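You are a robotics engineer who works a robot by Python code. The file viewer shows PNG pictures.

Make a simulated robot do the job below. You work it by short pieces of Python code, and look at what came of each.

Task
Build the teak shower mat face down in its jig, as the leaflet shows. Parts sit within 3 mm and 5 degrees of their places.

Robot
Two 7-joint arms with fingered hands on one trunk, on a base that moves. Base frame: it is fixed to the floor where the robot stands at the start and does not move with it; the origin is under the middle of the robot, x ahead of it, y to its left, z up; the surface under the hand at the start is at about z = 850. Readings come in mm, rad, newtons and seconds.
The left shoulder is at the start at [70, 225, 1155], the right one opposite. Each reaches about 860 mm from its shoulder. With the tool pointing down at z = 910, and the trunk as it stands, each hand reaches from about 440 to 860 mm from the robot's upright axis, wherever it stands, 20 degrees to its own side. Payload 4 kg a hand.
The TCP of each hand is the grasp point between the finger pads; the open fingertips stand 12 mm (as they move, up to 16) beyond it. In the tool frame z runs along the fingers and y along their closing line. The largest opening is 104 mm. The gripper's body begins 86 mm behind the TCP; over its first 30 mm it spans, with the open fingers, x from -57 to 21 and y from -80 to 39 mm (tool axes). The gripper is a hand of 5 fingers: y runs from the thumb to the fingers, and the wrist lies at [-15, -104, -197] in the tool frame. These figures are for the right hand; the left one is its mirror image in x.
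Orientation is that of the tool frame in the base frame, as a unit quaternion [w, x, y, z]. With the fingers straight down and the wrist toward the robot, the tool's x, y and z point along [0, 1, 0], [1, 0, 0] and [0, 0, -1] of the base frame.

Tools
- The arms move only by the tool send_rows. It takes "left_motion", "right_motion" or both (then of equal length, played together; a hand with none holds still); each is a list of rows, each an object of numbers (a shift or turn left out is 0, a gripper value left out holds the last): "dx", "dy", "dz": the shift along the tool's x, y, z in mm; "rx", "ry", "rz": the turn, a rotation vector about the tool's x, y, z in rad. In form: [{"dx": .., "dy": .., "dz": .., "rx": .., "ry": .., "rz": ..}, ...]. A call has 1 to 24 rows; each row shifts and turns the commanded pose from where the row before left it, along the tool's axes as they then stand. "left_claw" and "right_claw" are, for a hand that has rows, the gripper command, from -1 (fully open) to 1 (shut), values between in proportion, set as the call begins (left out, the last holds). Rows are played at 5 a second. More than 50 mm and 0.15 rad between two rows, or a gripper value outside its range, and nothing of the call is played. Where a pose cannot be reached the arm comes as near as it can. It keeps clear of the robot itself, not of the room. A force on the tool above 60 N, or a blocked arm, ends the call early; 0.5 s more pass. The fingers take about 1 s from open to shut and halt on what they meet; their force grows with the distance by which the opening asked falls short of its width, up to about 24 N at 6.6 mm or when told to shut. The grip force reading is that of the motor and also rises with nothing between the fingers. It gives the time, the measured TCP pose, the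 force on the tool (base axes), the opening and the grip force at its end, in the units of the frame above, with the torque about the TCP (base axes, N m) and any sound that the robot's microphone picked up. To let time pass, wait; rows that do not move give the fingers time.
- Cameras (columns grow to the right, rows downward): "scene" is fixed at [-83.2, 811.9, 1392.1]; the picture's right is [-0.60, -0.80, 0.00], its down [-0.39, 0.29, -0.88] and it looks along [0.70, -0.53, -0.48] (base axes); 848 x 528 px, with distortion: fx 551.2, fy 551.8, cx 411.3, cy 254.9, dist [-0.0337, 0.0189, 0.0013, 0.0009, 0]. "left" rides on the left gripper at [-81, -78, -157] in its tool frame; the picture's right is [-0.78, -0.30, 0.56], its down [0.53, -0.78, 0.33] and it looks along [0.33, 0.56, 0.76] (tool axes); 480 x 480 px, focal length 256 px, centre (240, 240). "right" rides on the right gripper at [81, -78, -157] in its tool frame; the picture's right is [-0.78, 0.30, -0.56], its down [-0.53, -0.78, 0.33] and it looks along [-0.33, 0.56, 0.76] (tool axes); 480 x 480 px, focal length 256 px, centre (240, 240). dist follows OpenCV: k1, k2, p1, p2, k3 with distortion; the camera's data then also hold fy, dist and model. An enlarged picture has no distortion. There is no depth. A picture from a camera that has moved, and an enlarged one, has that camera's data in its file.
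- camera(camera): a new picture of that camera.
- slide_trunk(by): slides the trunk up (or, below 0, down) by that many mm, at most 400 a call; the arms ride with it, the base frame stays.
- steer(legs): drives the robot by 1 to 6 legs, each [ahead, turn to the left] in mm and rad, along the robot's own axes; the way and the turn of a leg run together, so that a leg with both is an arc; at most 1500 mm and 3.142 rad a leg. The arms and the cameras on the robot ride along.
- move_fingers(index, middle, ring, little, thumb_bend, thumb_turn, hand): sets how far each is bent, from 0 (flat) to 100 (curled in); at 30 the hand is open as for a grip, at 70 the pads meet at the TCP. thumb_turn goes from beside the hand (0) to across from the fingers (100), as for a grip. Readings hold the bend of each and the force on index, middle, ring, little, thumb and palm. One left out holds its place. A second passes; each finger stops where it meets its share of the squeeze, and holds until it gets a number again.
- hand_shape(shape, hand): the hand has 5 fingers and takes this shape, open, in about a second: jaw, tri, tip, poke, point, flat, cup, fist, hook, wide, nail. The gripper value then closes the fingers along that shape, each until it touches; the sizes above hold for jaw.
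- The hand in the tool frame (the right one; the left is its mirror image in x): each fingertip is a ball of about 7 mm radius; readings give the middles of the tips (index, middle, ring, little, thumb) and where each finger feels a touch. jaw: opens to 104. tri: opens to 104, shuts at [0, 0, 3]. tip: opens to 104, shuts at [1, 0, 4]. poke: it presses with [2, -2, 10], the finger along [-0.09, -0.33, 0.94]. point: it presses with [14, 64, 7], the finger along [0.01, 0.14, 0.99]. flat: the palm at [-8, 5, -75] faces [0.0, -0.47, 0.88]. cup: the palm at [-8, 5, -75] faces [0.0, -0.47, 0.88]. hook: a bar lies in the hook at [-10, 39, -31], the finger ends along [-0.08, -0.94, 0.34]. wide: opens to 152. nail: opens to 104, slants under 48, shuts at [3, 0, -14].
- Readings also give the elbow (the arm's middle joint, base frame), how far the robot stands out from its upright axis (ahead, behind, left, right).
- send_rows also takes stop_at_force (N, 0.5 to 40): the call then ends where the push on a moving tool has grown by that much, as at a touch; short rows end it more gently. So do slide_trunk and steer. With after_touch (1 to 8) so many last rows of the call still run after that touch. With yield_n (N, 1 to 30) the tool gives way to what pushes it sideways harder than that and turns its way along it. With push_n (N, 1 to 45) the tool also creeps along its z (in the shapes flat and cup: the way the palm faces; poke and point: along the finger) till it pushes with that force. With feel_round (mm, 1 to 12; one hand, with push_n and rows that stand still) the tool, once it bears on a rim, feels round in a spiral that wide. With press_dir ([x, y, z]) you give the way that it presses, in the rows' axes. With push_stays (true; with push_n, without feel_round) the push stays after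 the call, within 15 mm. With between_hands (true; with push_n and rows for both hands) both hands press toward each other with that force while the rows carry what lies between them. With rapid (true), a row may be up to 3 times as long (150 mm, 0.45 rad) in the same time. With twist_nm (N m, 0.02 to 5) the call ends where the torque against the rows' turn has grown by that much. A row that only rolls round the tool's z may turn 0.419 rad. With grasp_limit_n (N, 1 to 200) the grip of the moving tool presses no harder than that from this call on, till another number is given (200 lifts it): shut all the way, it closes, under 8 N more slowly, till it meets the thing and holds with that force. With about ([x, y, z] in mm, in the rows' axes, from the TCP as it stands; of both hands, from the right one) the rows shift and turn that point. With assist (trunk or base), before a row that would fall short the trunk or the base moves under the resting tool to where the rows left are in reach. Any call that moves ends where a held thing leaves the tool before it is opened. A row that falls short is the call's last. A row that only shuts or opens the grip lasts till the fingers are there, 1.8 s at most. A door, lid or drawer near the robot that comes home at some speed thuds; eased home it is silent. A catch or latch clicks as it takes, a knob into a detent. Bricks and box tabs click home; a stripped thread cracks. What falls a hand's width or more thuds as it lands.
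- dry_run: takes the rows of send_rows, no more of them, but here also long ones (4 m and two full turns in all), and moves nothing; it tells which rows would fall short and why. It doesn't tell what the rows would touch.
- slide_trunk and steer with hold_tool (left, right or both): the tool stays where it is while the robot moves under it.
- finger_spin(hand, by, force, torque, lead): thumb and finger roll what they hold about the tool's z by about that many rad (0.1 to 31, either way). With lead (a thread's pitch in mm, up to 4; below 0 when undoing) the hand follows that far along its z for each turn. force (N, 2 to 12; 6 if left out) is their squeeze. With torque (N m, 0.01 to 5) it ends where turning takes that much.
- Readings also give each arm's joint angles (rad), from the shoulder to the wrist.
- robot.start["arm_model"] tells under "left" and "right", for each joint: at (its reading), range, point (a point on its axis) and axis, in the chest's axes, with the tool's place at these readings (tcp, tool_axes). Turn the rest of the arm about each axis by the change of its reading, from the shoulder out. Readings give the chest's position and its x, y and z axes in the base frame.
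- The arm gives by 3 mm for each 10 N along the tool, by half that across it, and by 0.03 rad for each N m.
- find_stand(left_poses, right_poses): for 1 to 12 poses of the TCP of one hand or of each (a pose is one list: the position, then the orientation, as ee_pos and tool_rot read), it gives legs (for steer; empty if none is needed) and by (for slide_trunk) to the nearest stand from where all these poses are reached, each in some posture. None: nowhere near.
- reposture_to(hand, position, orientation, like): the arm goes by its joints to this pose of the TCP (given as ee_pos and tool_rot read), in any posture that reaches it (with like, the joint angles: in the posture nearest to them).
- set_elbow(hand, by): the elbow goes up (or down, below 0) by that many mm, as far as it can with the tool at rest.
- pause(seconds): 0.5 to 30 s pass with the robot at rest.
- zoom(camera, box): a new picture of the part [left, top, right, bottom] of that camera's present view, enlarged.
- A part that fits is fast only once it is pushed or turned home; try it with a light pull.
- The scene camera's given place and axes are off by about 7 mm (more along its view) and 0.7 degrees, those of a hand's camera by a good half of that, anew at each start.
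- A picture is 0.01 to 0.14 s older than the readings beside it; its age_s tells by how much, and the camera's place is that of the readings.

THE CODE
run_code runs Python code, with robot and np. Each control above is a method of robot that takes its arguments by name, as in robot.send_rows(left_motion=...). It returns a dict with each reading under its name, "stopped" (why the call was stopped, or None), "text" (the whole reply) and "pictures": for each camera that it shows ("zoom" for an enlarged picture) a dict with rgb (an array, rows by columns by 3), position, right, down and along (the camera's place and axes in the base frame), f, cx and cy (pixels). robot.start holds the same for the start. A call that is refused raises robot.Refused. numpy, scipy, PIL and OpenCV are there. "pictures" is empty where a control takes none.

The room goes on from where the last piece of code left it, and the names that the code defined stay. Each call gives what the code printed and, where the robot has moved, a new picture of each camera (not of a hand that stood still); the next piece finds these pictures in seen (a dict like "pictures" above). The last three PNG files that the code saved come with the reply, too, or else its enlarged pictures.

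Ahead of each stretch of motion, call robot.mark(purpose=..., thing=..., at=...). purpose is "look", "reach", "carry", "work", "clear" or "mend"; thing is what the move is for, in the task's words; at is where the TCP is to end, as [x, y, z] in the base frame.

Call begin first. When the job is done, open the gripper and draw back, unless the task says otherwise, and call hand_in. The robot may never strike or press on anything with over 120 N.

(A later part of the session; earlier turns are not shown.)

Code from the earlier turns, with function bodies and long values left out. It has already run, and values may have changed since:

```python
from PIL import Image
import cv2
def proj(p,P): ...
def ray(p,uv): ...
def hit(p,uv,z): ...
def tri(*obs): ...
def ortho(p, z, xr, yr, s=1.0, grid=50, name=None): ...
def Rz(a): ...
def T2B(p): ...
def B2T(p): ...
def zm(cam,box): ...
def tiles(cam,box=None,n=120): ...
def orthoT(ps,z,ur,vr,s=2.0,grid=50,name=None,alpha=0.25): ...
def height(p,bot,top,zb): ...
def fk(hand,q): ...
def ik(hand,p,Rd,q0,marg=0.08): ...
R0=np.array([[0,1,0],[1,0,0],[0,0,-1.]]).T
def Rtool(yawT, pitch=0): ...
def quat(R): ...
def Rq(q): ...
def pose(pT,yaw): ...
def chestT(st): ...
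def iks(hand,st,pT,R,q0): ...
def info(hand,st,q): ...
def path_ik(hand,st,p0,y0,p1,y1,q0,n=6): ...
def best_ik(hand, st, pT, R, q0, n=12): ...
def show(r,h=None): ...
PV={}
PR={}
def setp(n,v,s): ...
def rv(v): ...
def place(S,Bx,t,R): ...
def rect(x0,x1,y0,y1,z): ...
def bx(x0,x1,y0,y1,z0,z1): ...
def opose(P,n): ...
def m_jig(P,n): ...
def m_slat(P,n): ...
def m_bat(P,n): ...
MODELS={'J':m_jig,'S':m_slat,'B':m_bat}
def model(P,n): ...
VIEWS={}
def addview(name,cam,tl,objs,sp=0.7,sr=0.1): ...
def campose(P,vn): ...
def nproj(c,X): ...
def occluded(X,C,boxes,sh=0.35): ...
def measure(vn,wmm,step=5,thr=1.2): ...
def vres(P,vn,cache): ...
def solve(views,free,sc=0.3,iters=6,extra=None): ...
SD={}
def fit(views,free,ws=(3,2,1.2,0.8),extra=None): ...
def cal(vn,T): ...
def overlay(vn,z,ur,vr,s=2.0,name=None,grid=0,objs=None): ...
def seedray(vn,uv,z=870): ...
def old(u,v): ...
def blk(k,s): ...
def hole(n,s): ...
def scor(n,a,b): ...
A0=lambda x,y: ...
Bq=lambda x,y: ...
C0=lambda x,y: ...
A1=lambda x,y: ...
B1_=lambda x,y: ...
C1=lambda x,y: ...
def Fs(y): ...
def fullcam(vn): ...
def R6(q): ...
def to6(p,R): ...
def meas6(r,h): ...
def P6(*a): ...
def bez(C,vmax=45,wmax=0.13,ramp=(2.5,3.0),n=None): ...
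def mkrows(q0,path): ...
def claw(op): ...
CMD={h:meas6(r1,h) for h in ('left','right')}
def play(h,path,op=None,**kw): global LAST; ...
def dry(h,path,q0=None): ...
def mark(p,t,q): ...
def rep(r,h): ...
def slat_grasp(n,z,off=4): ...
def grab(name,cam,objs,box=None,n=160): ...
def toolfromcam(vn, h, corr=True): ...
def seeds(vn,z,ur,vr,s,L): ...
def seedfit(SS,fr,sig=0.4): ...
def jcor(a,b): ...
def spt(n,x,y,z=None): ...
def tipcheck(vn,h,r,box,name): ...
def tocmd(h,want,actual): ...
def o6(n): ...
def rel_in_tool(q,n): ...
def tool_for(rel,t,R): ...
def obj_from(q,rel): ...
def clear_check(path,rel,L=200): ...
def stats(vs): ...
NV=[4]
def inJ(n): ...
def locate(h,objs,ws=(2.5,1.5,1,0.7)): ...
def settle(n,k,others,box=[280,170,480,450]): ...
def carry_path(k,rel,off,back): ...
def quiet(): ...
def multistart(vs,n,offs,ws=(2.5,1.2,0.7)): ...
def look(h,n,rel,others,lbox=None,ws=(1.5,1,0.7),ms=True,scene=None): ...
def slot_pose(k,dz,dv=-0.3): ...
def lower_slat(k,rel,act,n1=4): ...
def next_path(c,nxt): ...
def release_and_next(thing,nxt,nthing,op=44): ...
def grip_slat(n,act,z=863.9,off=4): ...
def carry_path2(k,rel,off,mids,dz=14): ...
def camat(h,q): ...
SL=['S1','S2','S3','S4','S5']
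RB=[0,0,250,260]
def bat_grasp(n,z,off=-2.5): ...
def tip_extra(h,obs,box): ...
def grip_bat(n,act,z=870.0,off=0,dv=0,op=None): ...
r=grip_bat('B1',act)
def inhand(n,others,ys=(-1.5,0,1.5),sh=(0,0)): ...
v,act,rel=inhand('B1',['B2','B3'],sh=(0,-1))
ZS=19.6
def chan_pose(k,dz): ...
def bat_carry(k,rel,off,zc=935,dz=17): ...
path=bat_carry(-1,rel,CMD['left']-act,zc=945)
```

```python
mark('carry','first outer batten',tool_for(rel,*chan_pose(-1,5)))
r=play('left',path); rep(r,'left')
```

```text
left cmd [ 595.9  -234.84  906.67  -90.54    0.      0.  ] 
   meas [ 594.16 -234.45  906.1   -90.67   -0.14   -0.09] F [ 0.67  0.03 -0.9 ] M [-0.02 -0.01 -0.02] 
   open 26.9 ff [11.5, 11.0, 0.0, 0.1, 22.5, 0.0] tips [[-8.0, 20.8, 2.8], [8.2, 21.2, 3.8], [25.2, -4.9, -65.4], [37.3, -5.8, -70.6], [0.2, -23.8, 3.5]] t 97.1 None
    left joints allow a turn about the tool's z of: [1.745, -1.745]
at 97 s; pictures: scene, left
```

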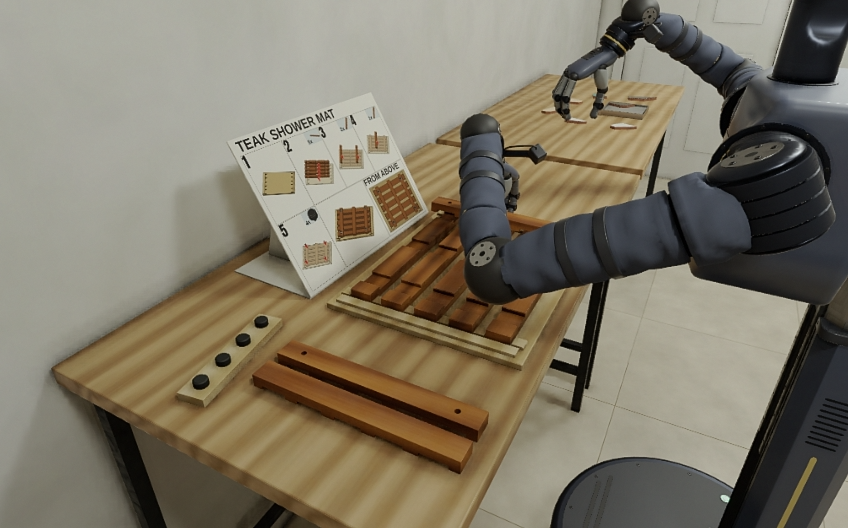

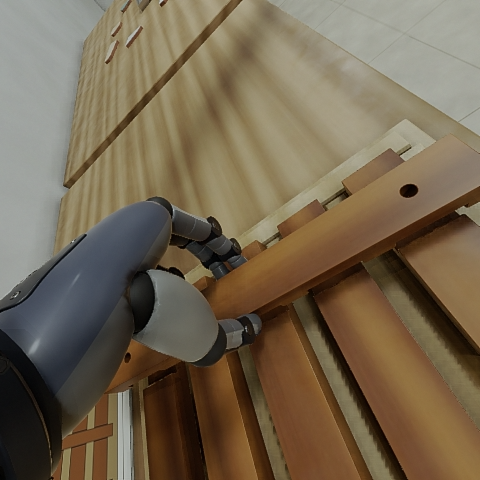

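```python
def lookb(n,rel,others,ms=True,scene=None,ws=(1.5,1,0.7),right=True):
    NV[0]+=1; k=NV[0]; nn=n+'_%d'%k; ob=['J',nn]+SL+others; vs=[grab('left%d'%k,'left',ob)]
    PR['v_'+vs[0]][1][:]=[1.5]*3+[0.15]*3
    setp(nn,obj_from(toolfromcam(vs[0],'left'),rel),[3,3,3,2,2,2])
    if right: vs.append(grab('right%d'%k,'right',ob,RB,100))
    fr=['v_'+v for v in vs]
    fit(vs,fr,ws=(3,2,1))
    setp(nn,obj_from(toolfromcam(vs[0],'left'),rel),[3,3,3,2,2,2]); pred=PV[nn].copy()
    if scene: vs.append(grab('scene%d'%k,'scene',ob,scene,100))
    if ms: multistart(vs,nn,[(0,0,0,y,0,p) for y in (-1.2,0,1.2) for p in (-1,1)],ws=(3,1.5,0.7))
    else: ws=(2.5,)+tuple(ws)
    print(fit(vs,fr+[nn],ws=ws)); stats(vs); act=toolfromcam(vs[0],'left')
    print('pred',pred,'\nfit ',PV[nn],SD[nn],'\ninJ',inJ(nn),'\ntool',act,'cmd',CMD['left'])
    return nn,vs,act,rel_in_tool(act,nn)
nn,vs,act,rel=lookb('B1',rel,[]); print(rel)
overlay(vs[0],890,(400,800),(-330,-80),2.4,name='a.png');overlay(vs[1],890,(400,800),(-330,-80),2.4,name='b.png');
```

```text
multistart [122, 122, 122, 121, 60, 53] [ 593.26 -232.54   37.81   -0.68    0.09   -1.09]
(1234, 0.111)
  left28 [ 0.    0.75  0.19  0.12 -0.12  0.04] {'J': (74, 0.07), 'B1_28': (63, 0.05), 'S1': (36, 0.14), 'S2': (52, 0.13), 'S3': (42, 0.08), 'S4': (33, 0.08), 'S5': (30, 0.18)}
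  right28 [ 0.49  0.66  0.09 -0.04 -0.08  0.  ] {'J': (212, 0.1), 'B1_28': (94, 0.04), 'S1': (80, 0.09), 'S2': (134, 0.12), 'S3': (145, 0.13), 'S4': (130, 0.16), 'S5': (109, 0.16)}
pred [ 592.73 -232.87   38.17   -0.49   -0.17   -0.04] 
fit  [ 593.27 -232.49   37.8    -0.68    0.11   -1.09] [0.11 0.18 0.15 0.05 0.44 0.07] 
inJ [  -1.04 -151.45   37.8    -0.5     0.11   -1.09] 
tool [ 594.11 -233.75  906.82  -90.78   -0.06   -0.17] cmd [ 595.9  -234.84  906.67  -90.54    0.      0.  ]
(array([-0.84, -1.3 , 18.07]), array([[ 1.  , -0.  , -0.02],
       [-0.  , -1.  ,  0.  ],
       [-0.02, -0.  , -1.  ]]))
at 97 s; pictures: a.png, b.png
```

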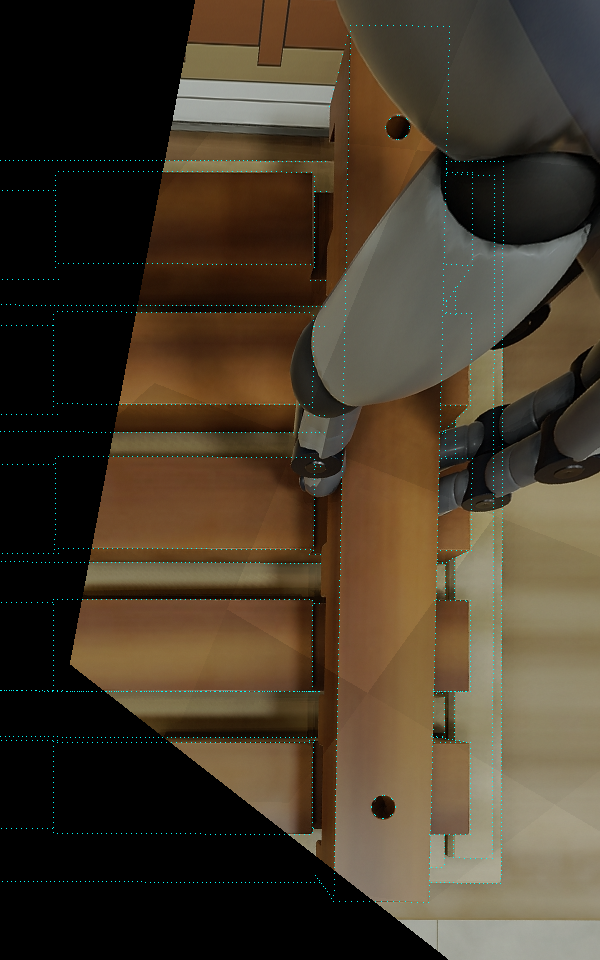

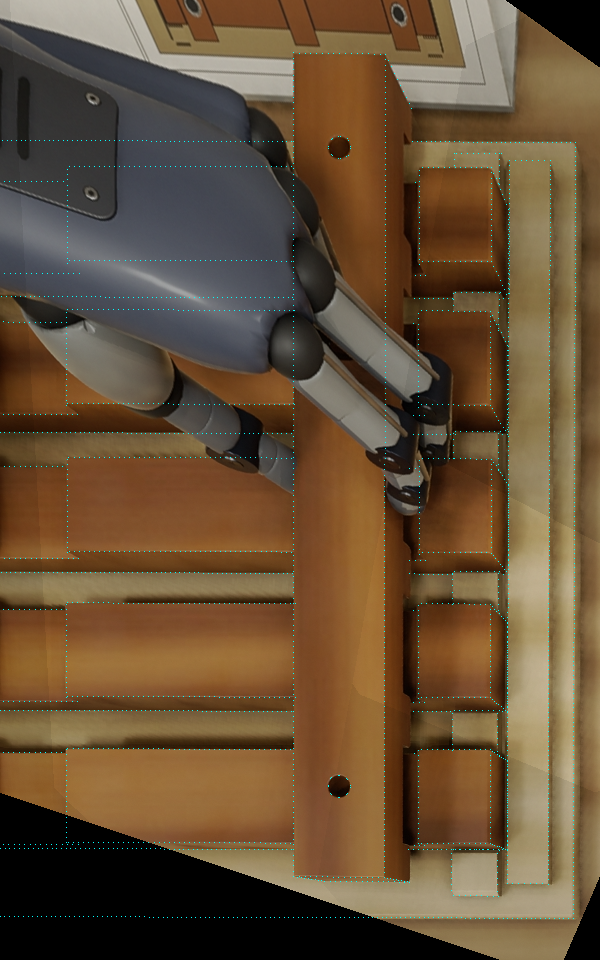

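```python
def lower_bat(k,rel,act,f=7,dzf=2.5):
    a1=tocmd('left',tool_for(rel,*chan_pose(k,13.5)),act); a2=tocmd('left',tool_for(rel,*chan_pose(k,dzf)),act); c0=CMD['left'].copy()
    r=play('left',bez([c0,a1],n=2,ramp=(0.5,0.5))+bez([a1,a2],n=4,ramp=(0.5,1)),stop_at_force=f); rep(r,'left')
    if r['stopped']: CMD['left'][2]=meas6(r,'left')[2]
    return r
r=lower_bat(-1,rel,act)
nn,vs,act,rel=lookb('B1',rel,[],ms=False); quiet()
```

```text
STOPPED stopped in row 6 (left hand): the force on the tool changed by as much as was asked; the commanded pose now lies on the row's line, as far along as the tool got
left cmd [ 596.95 -233.93  890.95  -90.04   -1.09   -0.11] 
   meas [ 594.5  -234.17  893.9   -90.2    -1.1    -0.23] F [-0.25  0.66  2.1 ] M [ 0.06 -0.04 -0.02] 
   open 26.8 ff [11.5, 11.1, 0.0, 0.0, 25.5, 0.0] tips [[-8.0, 20.8, 2.8], [8.2, 21.2, 3.8], [25.2, -4.9, -65.4], [37.3, -5.8, -70.6], [0.2, -23.8, 3.5]] t 99.1 stopped in row 6 (left hand): the force on the tool changed by as much as was asked; the commanded pose now lies on the row's line, as far along as the tool got
    left joints allow a turn about the tool's z of: [1.745, -1.745]
    stopped in row 6 (left hand): the force on the tool changed by as much as was asked; the commanded pose now lies on the row's line, as far along as the tool got
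(1210, 0.122)
  left29 [-0.65  0.25  0.68  0.05 -0.07  0.08] {'J': (80, 0.11), 'B1_29': (61, 0.05), 'S1': (37, 0.31), 'S2': (53, 0.14), 'S3': (41, 0.12), 'S4': (33, 0.06), 'S5': (26, 0.14)}
  right29 [ 0.57  0.75  0.13 -0.05 -0.07  0.01] {'J': (201, 0.09), 'B1_29': (92, 0.06), 'S1': (80, 0.15), 'S2': (138, 0.12), 'S3': (142, 0.13), 'S4': (135, 0.15), 'S5': (91, 0.15)}
pred [ 593.41 -232.1    25.57   -0.03    0.24   -0.02] 
fit  [ 593.54 -231.48   25.76   -0.08    0.01   -0.51] [0.11 0.2  0.16 0.05 0.47 0.08] 
inJ [  -0.78 -150.44   25.76    0.1     0.01   -0.51] 
tool [ 594.57 -232.95  894.69  -90.2    -1.12   -0.19] cmd [ 596.95 -233.93  893.9   -90.04   -1.09   -0.11]
at 99 s; pictures: scene, left, q.png
```

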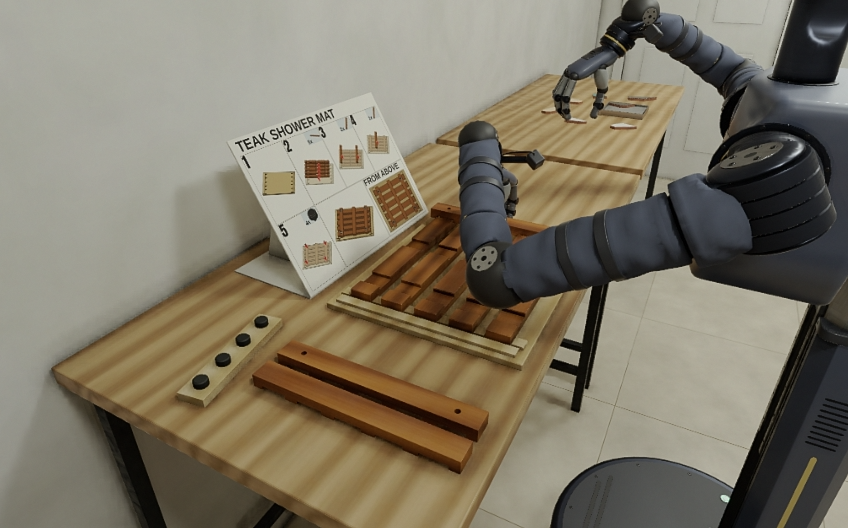

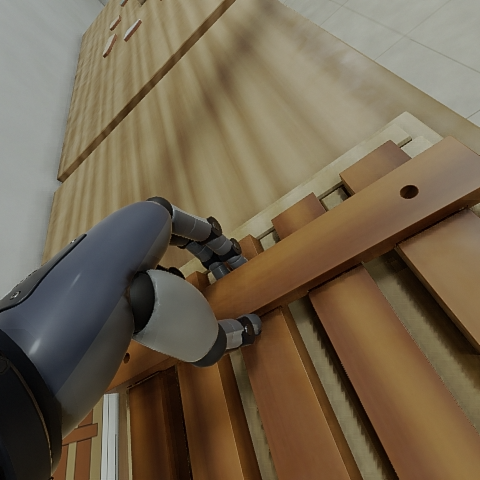

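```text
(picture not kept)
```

```python
c=CMD['left'].copy()
r=play('left',[c+P6(0.3,0,0.3),c+P6(0.3,0,0.6)],op=42); rep(r,'left')
def seatb(n,k,others,scene=None,dzs=(0,3,6)):
    NV[0]+=1; kk=NV[0]; ob=['J']+SL+others; vs=[grab('left%d'%kk,'left',ob),grab('right%d'%kk,'right',ob,RB,100)]
    PR['v_'+vs[0]][1][:]=[1.5]*3+[0.15]*3
    t,R=chan_pose(k,0); o=to6(t,R@R0); o[2]-=PV['zt'][0]; setp(n,o,[3,3,4,2,2,2])
    for v in vs: VIEWS[v]['objs'].append(n)
    fr=['v_'+v for v in vs]; fit(vs,fr,ws=(3,2,1))
    if scene: vs.append(grab('scene%d'%kk,'scene',ob+[n],scene,100))
    multistart(vs,n,[(0,0,z) for z in dzs],ws=(2.5,1.5,0.7))
    print(fit(vs,fr+[n],ws=(1.2,0.7))); stats(vs); act=toolfromcam(vs[0],'left'); print(n,'inJ',inJ(n),SD[n],'tool',act,'cmd',CMD['left']); return vs,act
vs,act=seatb('B1',-1,[])
Image.fromarray(cv2.resize(zm('right',[50,90,170,210])['rgb'],None,fx=2,fy=2,interpolation=cv2.INTER_CUBIC)).save('a.png')
```

```text
left cmd [ 597.25 -233.93  894.5   -90.04   -1.09   -0.11] 
   meas [ 594.82 -234.2   893.4   -90.2    -1.13   -0.35] F [ 0.05 -0.13  1.2 ] M [0.02 0.02 0.  ] 
   open 43.5 ff [0.0, 0.3, 0.1, 0.1, 0.8, 0.0] tips [[-8.3, 27.9, 3.8], [8.7, 29.5, 4.0], [24.9, -7.2, -55.5], [36.0, -9.1, -61.9], [0.4, -30.7, 3.4]] t 100.8 None
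    left joints allow a turn about the tool's z of: [1.745, -1.745]
multistart [113, 113, 78] [ 593.32 -231.43   24.94   -0.17    0.2    -0.22]
(1211, 0.115)
  left30 [-0.48  1.02  0.73  0.06 -0.01  0.11] {'J': (84, 0.11), 'S1': (37, 0.33), 'S2': (53, 0.14), 'S3': (41, 0.09), 'S4': (30, 0.07), 'S5': (27, 0.11), 'B1': (65, 0.04)}
  right30 [ 0.62  0.74  0.12 -0.05 -0.07  0.01] {'J': (199, 0.09), 'S1': (80, 0.13), 'S2': (138, 0.12), 'S3': (141, 0.13), 'S4': (134, 0.15), 'S5': (91, 0.16), 'B1': (91, 0.05)}
B1 inJ [  -1.04 -150.33   24.83   -0.      0.18   -0.23] [0.11 0.19 0.16 0.05 0.45 0.08] tool [ 594.18 -232.03  894.77  -90.2    -1.09   -0.32] cmd [ 597.25 -233.93  894.5   -90.04   -1.09   -0.11]
at 101 s; pictures: scene, left, a.png
```

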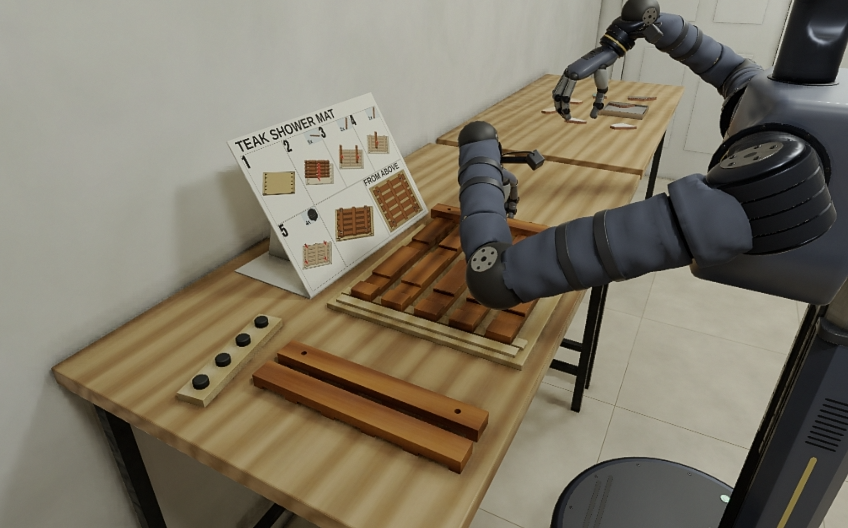

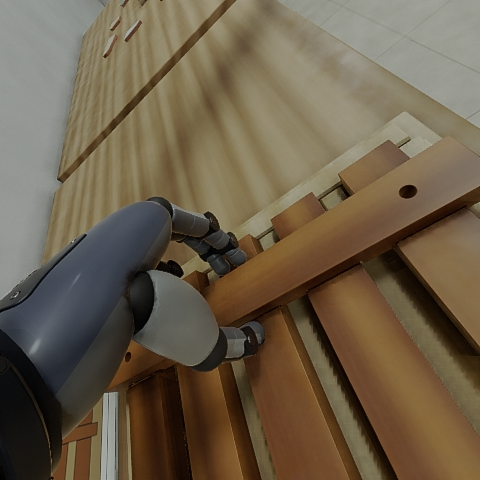

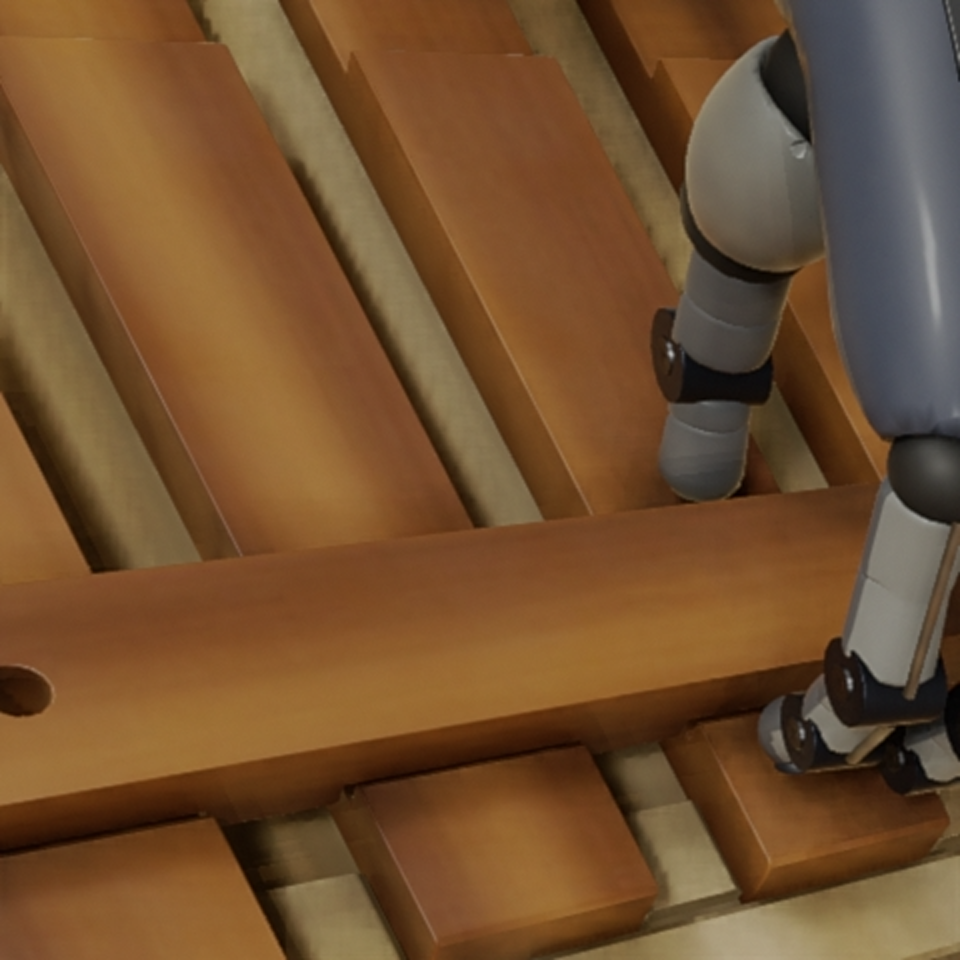

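```python
c=CMD['left'].copy(); top=c+P6(0,0,17.5); top[4:]=0; top[0]+=0; top[1]+=0.5
mark('work','first outer batten',P6(594.5,-231.5,903))
r=play('left',bez([c,top],n=3,ramp=(1,1))); rep(r,'left')
c=CMD['left'].copy()
r=play('left',[c]*5+[c+P6(0.4),c+P6(0.8),c+P6(1.2),c+P6(1.2),c+P6(1.2)],op=0,push_n=14); rep(r,'left')
vs,act=seatb('B1',-1,[]); quiet()
```

```text
left cmd [ 597.25 -233.43  912.    -90.04    0.      0.  ] 
   meas [ 593.97 -233.16  913.4   -90.2    -0.05   -0.22] F [ 0.17  0.14 -1.  ] M [-0.03 -0.01  0.  ] 
   open 41.8 ff [0.0, 0.0, 0.0, 0.0, 0.0, 0.1] tips [[-8.3, 27.9, 3.8], [8.2, 28.2, 3.6], [24.9, -7.2, -55.5], [36.0, -9.1, -61.9], [-0.3, -29.2, 3.6]] t 101.8 None
    left joints allow a turn about the tool's z of: [1.745, -3.142]
left cmd [ 598.45 -233.43  912.    -90.04    0.      0.  ] 
   meas [ 594.33 -234.31  900.2   -90.31    0.19   -0.74] F [-2.31 -0.5  12.8 ] M [-0.    0.11 -0.02] 
   open 0.0 ff [0.1, 0.1, 0.0, 0.0, 0.0, 0.0] tips [[-5.9, -1.0, 1.6], [10.5, 0.6, 1.3], [24.4, -5.0, -66.1], [36.7, -5.2, -69.5], [1.4, 2.9, -0.5]] t 105.5 None
    left joints allow a turn about the tool's z of: [1.745, -1.745]
multistart [110, 109, 70] [ 594.21 -231.57   19.37   -0.18    0.38   -0.02]
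(1264, 0.13)
  left31 [-1.9  -0.39 -0.12  0.13 -0.08  0.02] {'J': (90, 0.41), 'S1': (41, 0.08), 'S2': (55, 0.16), 'S3': (48, 0.2), 'S4': (34, 0.1), 'S5': (32, 0.11), 'B1': (69, 0.09)}
  right31 [ 0.11  1.58 -0.71 -0.01 -0.    0.08] {'J': (198, 0.09), 'S1': (82, 0.11), 'S2': (140, 0.1), 'S3': (149, 0.14), 'S4': (136, 0.18), 'S5': (93, 0.19), 'B1': (97, 0.1)}
B1 inJ [  -0.02 -150.56   19.32    0.      0.43   -0.05] [0.11 0.22 0.17 0.05 0.49 0.08] tool [ 592.91 -233.56  900.4   -90.37    0.16   -0.57] cmd [ 598.45 -233.43  912.    -90.04    0.      0.  ]
at 105 s; pictures: scene, left, q.png
```

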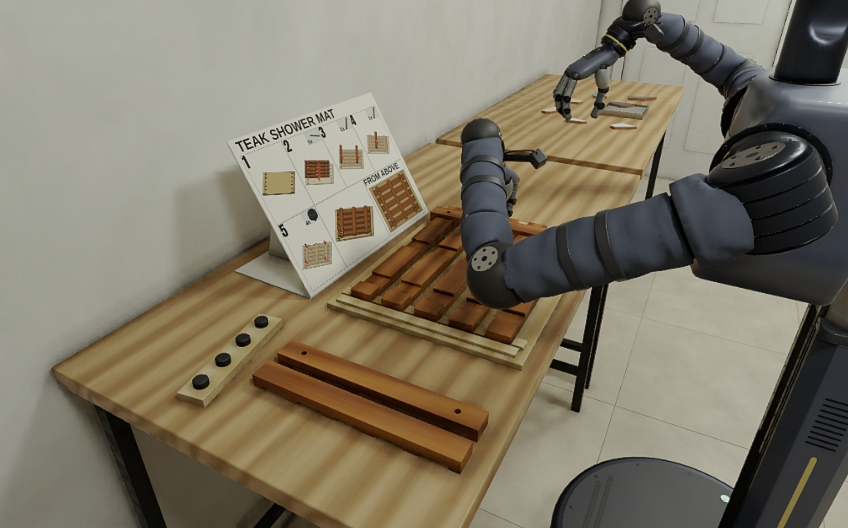

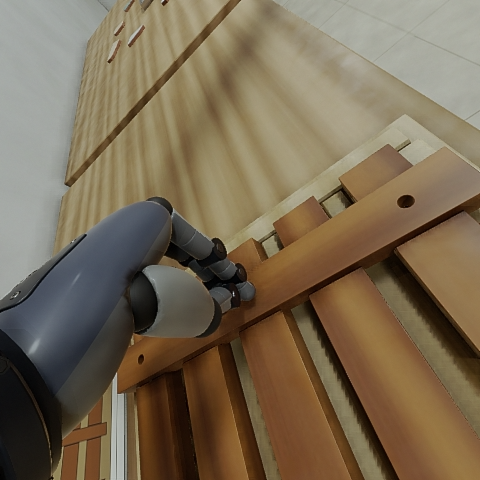

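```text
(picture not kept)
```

```python
CMD['left'][2]=896.5
def to_bat(n,thing,dv=0,op=42):
    c=CMD['left'].copy(); g=bat_grasp(n,890,0)+P6(0.8,dv-1.5); a=c.copy(); a[2]=945; a[4:]=0; b=g.copy(); b[2]=955; mid=(a+b)/2
    mark('reach',thing,bat_grasp(n,870,0))
    p=bez([c,a,a,mid,b,b,g],vmax=45,ramp=(2.5,5))+[g]
    r=play('left',p,op=op); rep(r,'left'); return r
r=to_bat('B2','second outer batten',dv=-2.8)
```

```text
left cmd [586.95 280.74 890.   -90.15   0.     0.  ] 
   meas [584.67 281.17 886.5  -90.45  -0.27  -0.18] F [-0.51 -0.65  0.  ] M [0.02 0.05 0.  ] 
   open 41.3 ff [0.0, 0.1, 0.1, 0.0, 0.0, 0.0] tips [[-8.7, 28.3, 3.7], [8.5, 28.5, 3.2], [24.2, -7.2, -55.0], [36.9, -7.3, -60.8], [0.0, -28.6, 2.5]] t 109.3 None
    left joints allow a turn about the tool's z of: [1.745, -4.014]
at 109 s; pictures: scene, left
```

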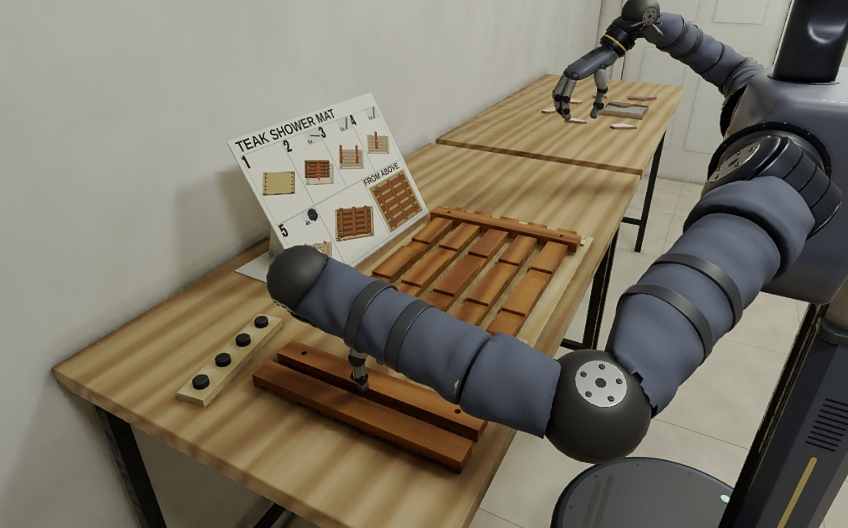

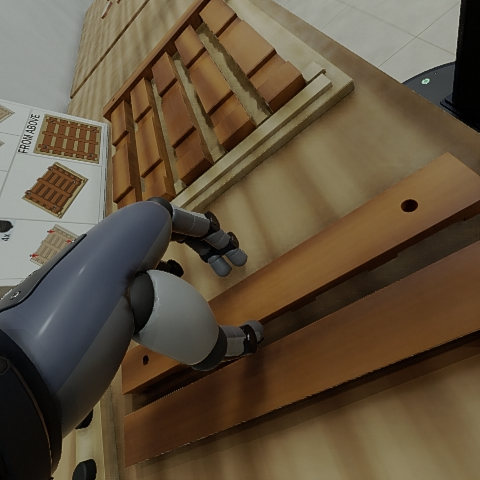

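```python
def m_bat(P,n):
    L,W,H,hc,hr=P['batd']; nw,nd=P['batn']; S=rect(-L,L,-W,W,H); Bx=[bx(-L,L,-W,W,nd,H)]
    for s in (1,-1):
        S.append([(s*L,-W,0),(s*L,W,0)])
        for e in (1,-1): S.append([(s*L,e*W,0),(s*L,e*W,H)])
    if n[:2]!='B3':
        for s in (1,-1):
            for k in range(8):
                a=k*np.pi/4; c=np.array([s*hc+hr*np.cos(a),hr*np.sin(a),H]); t=np.array([-np.sin(a),np.cos(a),0])*0.3
                S.append([c-t,c+t])
    ed=[-L]+[62*k+s*nw for k in range(-2,3) for s in (-1,1)]+[L]
    for a,b in zip(ed[::2],ed[1::2]):
        Bx.append(bx(a,b,-W,W,0,nd+1))
        for e in (1,-1): S.append([(a+2,e*W,0),(b-2,e*W,0)])
    for k in range(-2,3):
        for e in (1,-1):
            S.append([(62*k-nw,e*W,nd),(62*k+nw,e*W,nd)])
            for s in (1,-1): S.append([(62*k+s*nw,e*W,1.8),(62*k+s*nw,e*W,nd-0.5)])
    return place(S,Bx,*opose(P,n))
MODELS['B']=m_bat; setp('batn',[20.5,5.3],[1,1])
NV[0]+=1; k=NV[0]; ob=['J','B1','B2','B3']+SL
vs=[grab('left%d'%k,'left',ob),grab('right%d'%k,'right',ob,RB,100),grab('scene%d'%k,'scene',ob,[160,190,600,480],100)]
PR['v_'+vs[0]][1][:]=[1.5]*3+[0.15]*3
fit(vs[:2],['v_'+v for v in vs[:2]],ws=(3,2,1))
print(fit(vs,['v_'+v for v in vs[:2]]+['B1','batn']+SL,ws=(1.5,1,0.6))); stats(vs)
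for n in SL+['B1']: print(n,inJ(n))
print(PV['batn'],SD['batn']); act=toolfromcam(vs[0],'left'); print(act,CMD['left'])
Image.fromarray(zm('scene',[400,190,600,270])['rgb']).save('c.png'); overlay(vs[1],890,(400,800),(-330,-80),2.4,name='b.png');
```

```text
(3479, 0.093)
  left32 [ 0.63  2.08  0.58  0.06 -0.13  0.07] {'J': (167, 0.17), 'B1': (86, 0.09), 'B2': (121, 0.08), 'B3': (119, 0.15), 'S1': (134, 0.21), 'S2': (150, 0.12), 'S3': (145, 0.1), 'S4': (135, 0.09), 'S5': (111, 0.13)}
  right32 [ 0.12  0.37 -0.57 -0.04  0.03 -0.05] {'J': (236, 0.07), 'B1': (123, 0.05), 'S1': (80, 0.07), 'S2': (139, 0.1), 'S3': (149, 0.1), 'S4': (160, 0.12), 'S5': (177, 0.12)}
  scene32 None {'J': (96, 0.17), 'B1': (126, 0.03), 'B2': (161, 0.06), 'B3': (155, 0.06), 'S1': (152, 0.08), 'S2': (152, 0.08), 'S3': (146, 0.05), 'S4': (134, 0.1), 'S5': (125, 0.06)}
S1 [-124.35   -0.42   12.22   90.09   -0.24   -0.14]
S2 [-62.42  -0.19  12.43  90.07  -0.24  -0.08]
S3 [-0.23 -0.51 12.47 90.01 -0.35 -0.09]
S4 [62.12 -0.24 12.47 89.97 -0.29  0.  ]
S5 [123.42  -0.41  12.42  90.06  -0.27  -0.01]
B1 [   0.   -150.32   18.66    0.     -0.16   -0.03]
[20.5   6.17] [0.17 0.1 ]
[585.87 282.26 886.71 -90.36  -0.09  -0.19] [586.95 280.74 890.   -90.15   0.     0.  ]
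at 109 s; pictures: c.png, b.png
```

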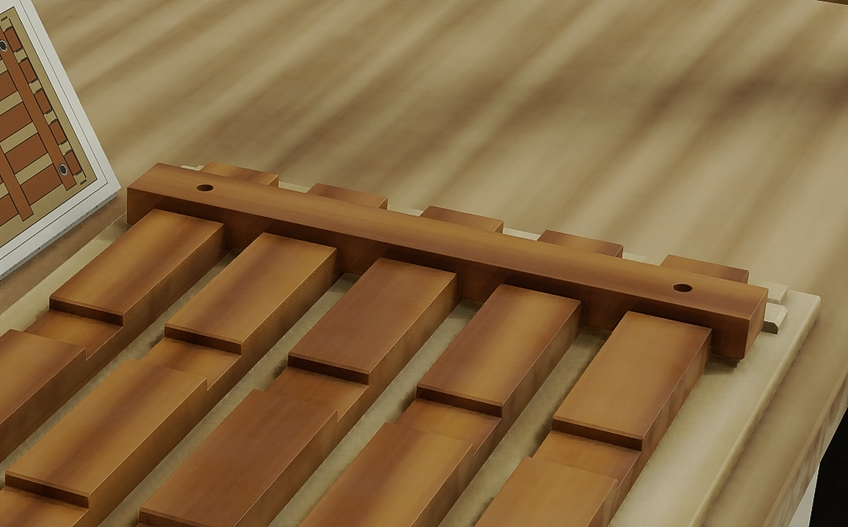

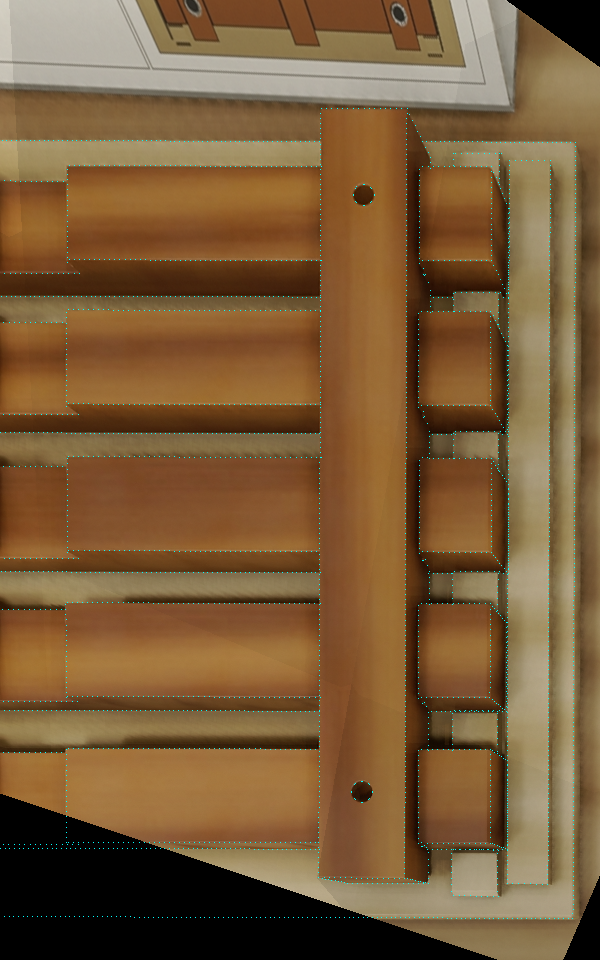

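```python
ZS=18.7
def chan_pose(k,dz):
    t,R=o6('J'); return t+R@[-0.1,k*150.2-0.3,ZS+dz], R
g=tocmd('left',bat_grasp('B2',870.3,1.0)+P6(0,-2.4),act); c=CMD['left']; m=g.copy(); m[2]=c[2]-3
r=play('left',bez([c,m,g],n=4,ramp=(1,2)),stop_at_force=6); rep(r,'left')
if not r['stopped']:
    r=play('left',[CMD['left']+P6(0,0.8),CMD['left']+P6(0,1.4)],op=0); rep(r,'left')
    v,act,rel=inhand('B2',['B1','B3'],sh=(0,0)); quiet()
```

```text
left cmd [588.23 281.12 873.59 -89.93   0.09   0.19] 
   meas [587.11 281.72 868.7  -90.09   0.     0.  ] F [-0.56 -1.5   0.9 ] M [ 0.01 -0.    0.  ] 
   open 40.8 ff [0.0, 0.1, 0.0, 0.0, 0.8, 0.0] tips [[-8.7, 28.3, 3.7], [8.5, 28.5, 3.2], [24.2, -7.2, -55.0], [36.9, -7.3, -60.8], [0.1, -28.3, 3.2]] t 110.7 None
    left joints allow a turn about the tool's z of: [1.745, -4.014]
left cmd [588.23 282.52 873.59 -89.93   0.09   0.19] 
   meas [587.13 285.44 868.   -90.09   0.09  -0.14] F [-0.01  0.22  0.4 ] M [ 0.    0.01 -0.02] 
   open 28.3 ff [11.5, 10.7, 0.0, 0.0, 22.1, 0.0] tips [[-9.0, 22.3, 3.6], [8.4, 22.3, 3.5], [24.4, -7.5, -62.7], [36.3, -7.0, -67.2], [0.0, -23.1, 3.1]] t 112.2 None
    left joints allow a turn about the tool's z of: [1.745, -4.014]
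multistart [81, 81, 81, 57, 19, 14] [585.84 284.85  -0.09  -0.73   0.14  -0.24]
(1047, 0.178)
  left33 [ 0.1  -0.38  0.01  0.07 -0.15 -0.01] {'J': (133, 0.42), 'S1': (112, 0.25), 'S2': (139, 0.18), 'S3': (135, 0.16), 'S4': (128, 0.18), 'S5': (96, 0.19), 'B1': (80, 0.24), 'B3': (117, 0.09), 'B2_33': (107, 0.04)}
[585.92 284.85  -0.17  -0.73   0.17  -0.26] [586.84 284.66 869.02 -90.06   0.24  -0.06] (array([-1.  , -0.21, 18.24]), array([[ 1.  ,  0.01, -0.  ],
       [ 0.01, -1.  ,  0.  ],
       [-0.  , -0.  , -1.  ]]))
at 112 s; pictures: scene, left, q.png
```

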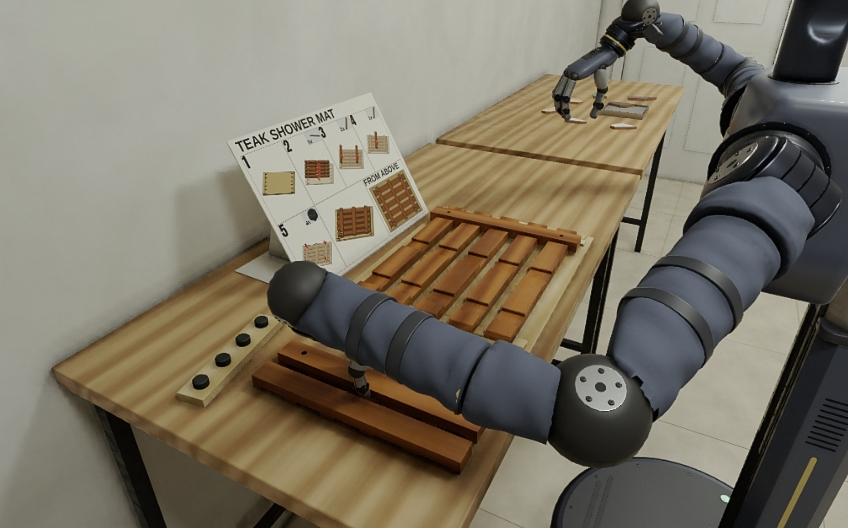

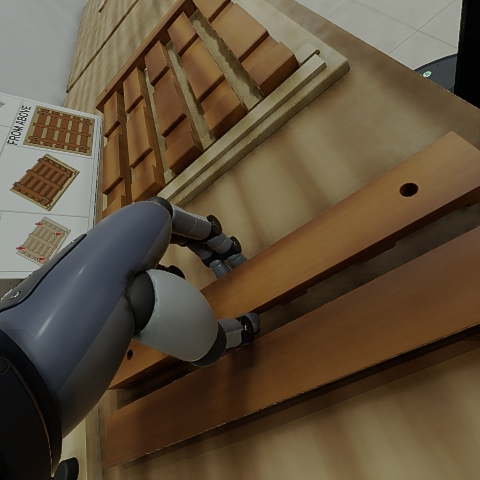

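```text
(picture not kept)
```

```python
path=bat_carry(1,rel,P6(1.5,-1.7,4.2,0.2),zc=945,dz=18)
mark('carry','second outer batten',tool_for(rel,*chan_pose(1,5)))
r=play('left',path); rep(r,'left')
```

```text
[[588. 588. 589. 590. 591. 593. 595. 596. 597. 598. 598. 598.]
 [283. 282. 276. 244. 208. 171. 134. 101.  76.  68.  67.  67.]
 [879. 895. 920. 938. 944. 947. 948. 947. 940. 925. 914. 910.]
 [-90. -90. -90. -90. -90. -90. -90. -89. -89. -89. -89. -89.]]
left cmd [597.68  67.03 910.1  -89.31   0.     0.  ] 
   meas [594.12  68.91 904.3  -89.61  -0.11   0.02] F [ 0.64  0.7  -1.  ] M [-0.   -0.01  0.  ] 
   open 28.2 ff [11.7, 10.5, 0.1, 0.0, 22.1, 0.0] tips [[-9.0, 22.3, 3.6], [8.4, 22.3, 3.5], [24.6, -4.0, -65.7], [37.5, -5.0, -70.3], [-1.0, -23.0, 3.0]] t 115.2 None
    left joints allow a turn about the tool's z of: [2.443, -3.316]
at 115 s; pictures: scene, left
```

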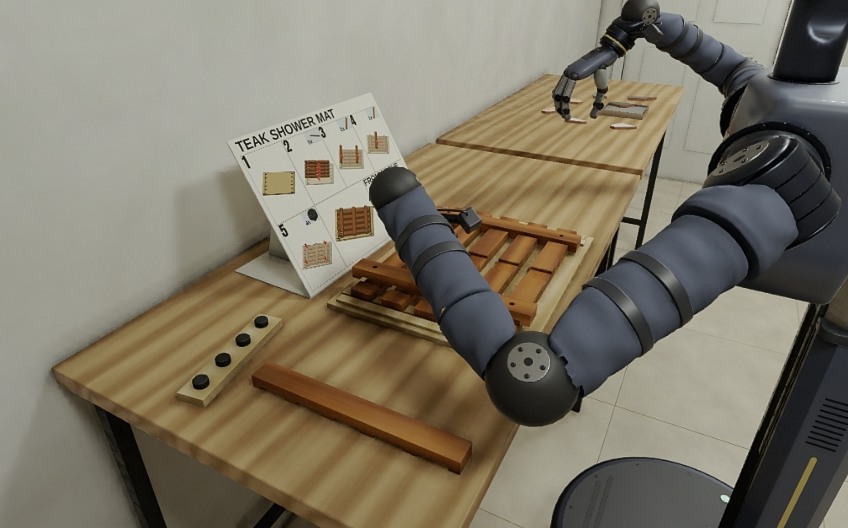

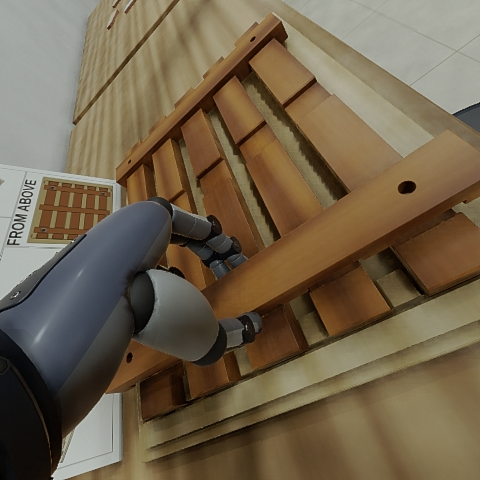

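```python
nn,vs,act,rel=lookb('B2',rel,['B1'],scene=[320,230,560,380]); print(rel)
overlay(vs[0],890,(400,800),(-80,180),2.4,name='a.png');overlay(vs[2],890,(400,800),(-80,180),2.4,name='b.png');
```

```text
multistart [188, 188, 188, 188, 85, 43] [593.04  70.61  35.27   0.87   0.22  -0.45]
(2619, 0.112)
  left34 [-0.32  0.57  1.   -0.   -0.1   0.04] {'J': (188, 0.13), 'B2_34': (110, 0.07), 'S1': (137, 0.19), 'S2': (143, 0.18), 'S3': (139, 0.1), 'S4': (104, 0.14), 'S5': (78, 0.24), 'B1': (112, 0.13)}
  right34 [ 0.09  0.69 -0.47 -0.07  0.03 -0.07] {'J': (204, 0.06), 'B2_34': (73, 0.17), 'S1': (80, 0.08), 'S2': (139, 0.1), 'S3': (142, 0.1), 'S4': (143, 0.13), 'S5': (148, 0.16), 'B1': (123, 0.06)}
  scene34 None {'J': (118, 0.09), 'B2_34': (99, 0.07), 'S1': (77, 0.08), 'S2': (83, 0.06), 'S3': (64, 0.06), 'S4': (53, 0.14), 'S5': (44, 0.34), 'B1': (18, 0.06)}
pred [593.23  70.43  35.3   -0.29   0.35  -0.03] 
fit  [593.05  70.61  35.26   0.88   0.24  -0.46] [0.1  0.13 0.1  0.04 0.28 0.05] 
inJ [ -2.23 151.64  35.26   1.07   0.24  -0.46] 
tool [594.23  70.19 904.51 -89.61  -0.     0.13] cmd [597.68  67.03 910.1  -89.31   0.     0.  ]
(array([-1.17, -0.38, 18.3 ]), array([[ 1.  , -0.01, -0.01],
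       [-0.01, -1.  ,  0.  ],
       [-0.01, -0.  , -1.  ]]))
at 115 s; pictures: a.png, b.png
```

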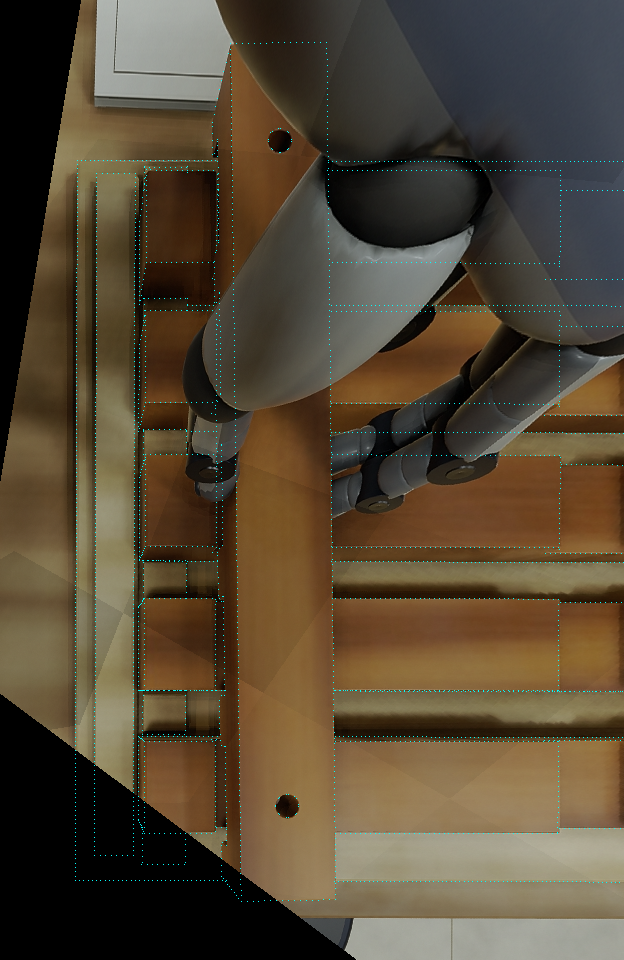

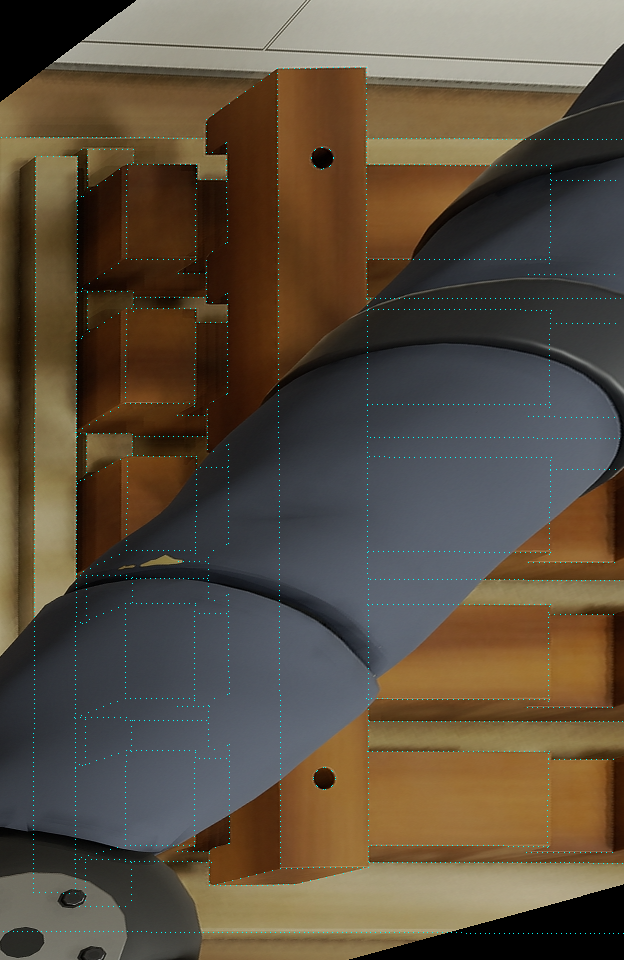

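```python
r=lower_bat(1,rel,act,dzf=3.0)
nn,vs,act,rel=lookb('B2',rel,['B1'],ms=False,scene=[320,230,560,380]); quiet()
```

```text
left cmd [599.94  65.34 896.53 -90.37  -0.46  -0.24] 
   meas [597.92  67.1  894.1  -90.2   -0.38  -0.15] F [ 0.92 -0.63  3.8 ] M [-0.03 -0.01 -0.02] 
   open 28.2 ff [15.1, 11.9, 0.0, 0.0, 25.2, 0.0] tips [[-9.0, 22.3, 3.6], [8.5, 21.9, 4.2], [24.6, -4.0, -65.7], [37.5, -5.0, -70.3], [-1.0, -23.0, 3.0]] t 116.7 None
    left joints allow a turn about the tool's z of: [2.443, -2.094]
(2598, 0.111)
  left35 [-0.26  1.07  0.81  0.03 -0.03 -0.06] {'J': (178, 0.14), 'B2_35': (111, 0.09), 'S1': (131, 0.17), 'S2': (140, 0.12), 'S3': (137, 0.1), 'S4': (101, 0.14), 'S5': (79, 0.26), 'B1': (112, 0.11)}
  right35 [ 0.55  1.42  0.12 -0.11 -0.01 -0.03] {'J': (209, 0.07), 'B2_35': (87, 0.21), 'S1': (82, 0.08), 'S2': (136, 0.11), 'S3': (134, 0.1), 'S4': (132, 0.14), 'S5': (145, 0.17), 'B1': (124, 0.06)}
  scene35 None {'J': (118, 0.08), 'B2_35': (103, 0.08), 'S1': (83, 0.07), 'S2': (87, 0.06), 'S3': (72, 0.05), 'S4': (42, 0.14), 'S5': (37, 0.22), 'B1': (18, 0.06)}
pred [595.69  68.97  25.12   0.4   -0.03  -0.13] 
fit  [595.78  68.82  25.12  -0.09   0.47   0.17] [0.1  0.14 0.11 0.04 0.27 0.05] 
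inJ [  0.5  149.86  25.12   0.09   0.47   0.17] 
tool [597.    68.69 894.28 -90.11  -0.32  -0.17] cmd [599.94  65.34 896.53 -90.37  -0.46  -0.24]
at 117 s; pictures: scene, left, q.png
```

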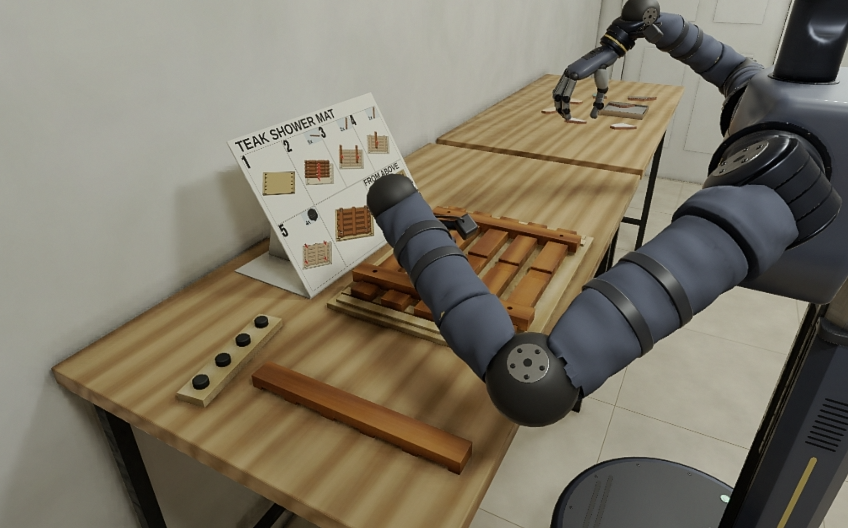

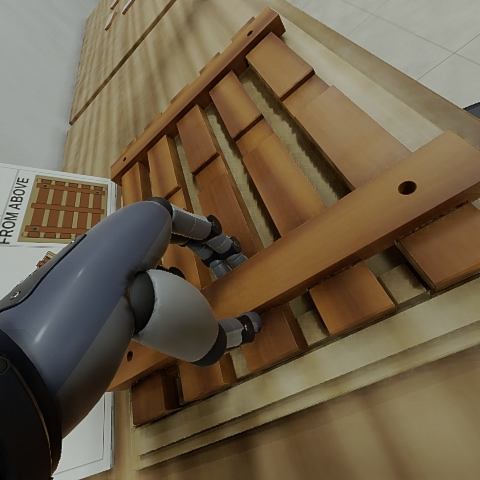

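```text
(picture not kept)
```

```python
c=CMD['left'].copy()
r=play('left',[c+P6(-0.5,0,0.8),c+P6(-0.7,0,1.6)],op=42); rep(r,'left')
vs,act=seatb('B2',1,['B1'],scene=[320,230,560,380]); quiet()
```

```text
left cmd [599.24  65.34 898.13 -90.37  -0.46  -0.24] 
   meas [597.88  67.01 894.   -90.56  -0.61  -0.11] F [-0.19  1.29  0.  ] M [ 0.03  0.03 -0.03] 
   open 42.3 ff [0.0, 0.0, 0.1, 0.0, 2.1, 0.0] tips [[-9.0, 26.7, 3.3], [8.4, 28.5, 3.3], [25.3, -7.2, -55.9], [37.1, -8.0, -63.1], [-0.5, -23.1, 1.6]] t 119.0 None
    left joints allow a turn about the tool's z of: [2.443, -2.094]
multistart [156, 156, 60] [595.23  68.41  23.91  -0.13   0.96  -0.26]
(2587, 0.114)
  left36 [ 0.12  0.63  0.45  0.03 -0.04  0.06] {'J': (179, 0.17), 'S1': (131, 0.19), 'S2': (144, 0.14), 'S3': (133, 0.09), 'S4': (105, 0.16), 'S5': (81, 0.22), 'B1': (113, 0.13), 'B2': (113, 0.14)}
  right36 [ 0.91  1.73 -0.07 -0.1  -0.08  0.05] {'J': (206, 0.07), 'S1': (81, 0.09), 'S2': (132, 0.1), 'S3': (134, 0.1), 'S4': (133, 0.12), 'S5': (146, 0.14), 'B1': (123, 0.06), 'B2': (69, 0.19)}
  scene36 None {'J': (116, 0.08), 'S1': (82, 0.07), 'S2': (86, 0.07), 'S3': (74, 0.04), 'S4': (44, 0.12), 'S5': (38, 0.35), 'B1': (18, 0.07), 'B2': (106, 0.09)}
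B2 inJ [ -0.04 149.49  23.9    0.03   1.04  -0.25] [0.1  0.14 0.11 0.05 0.27 0.05] tool [596.99  69.48 894.11 -90.57  -0.47  -0.01] cmd [599.24  65.34 898.13 -90.37  -0.46  -0.24]
at 119 s; pictures: scene, left, q.png
```

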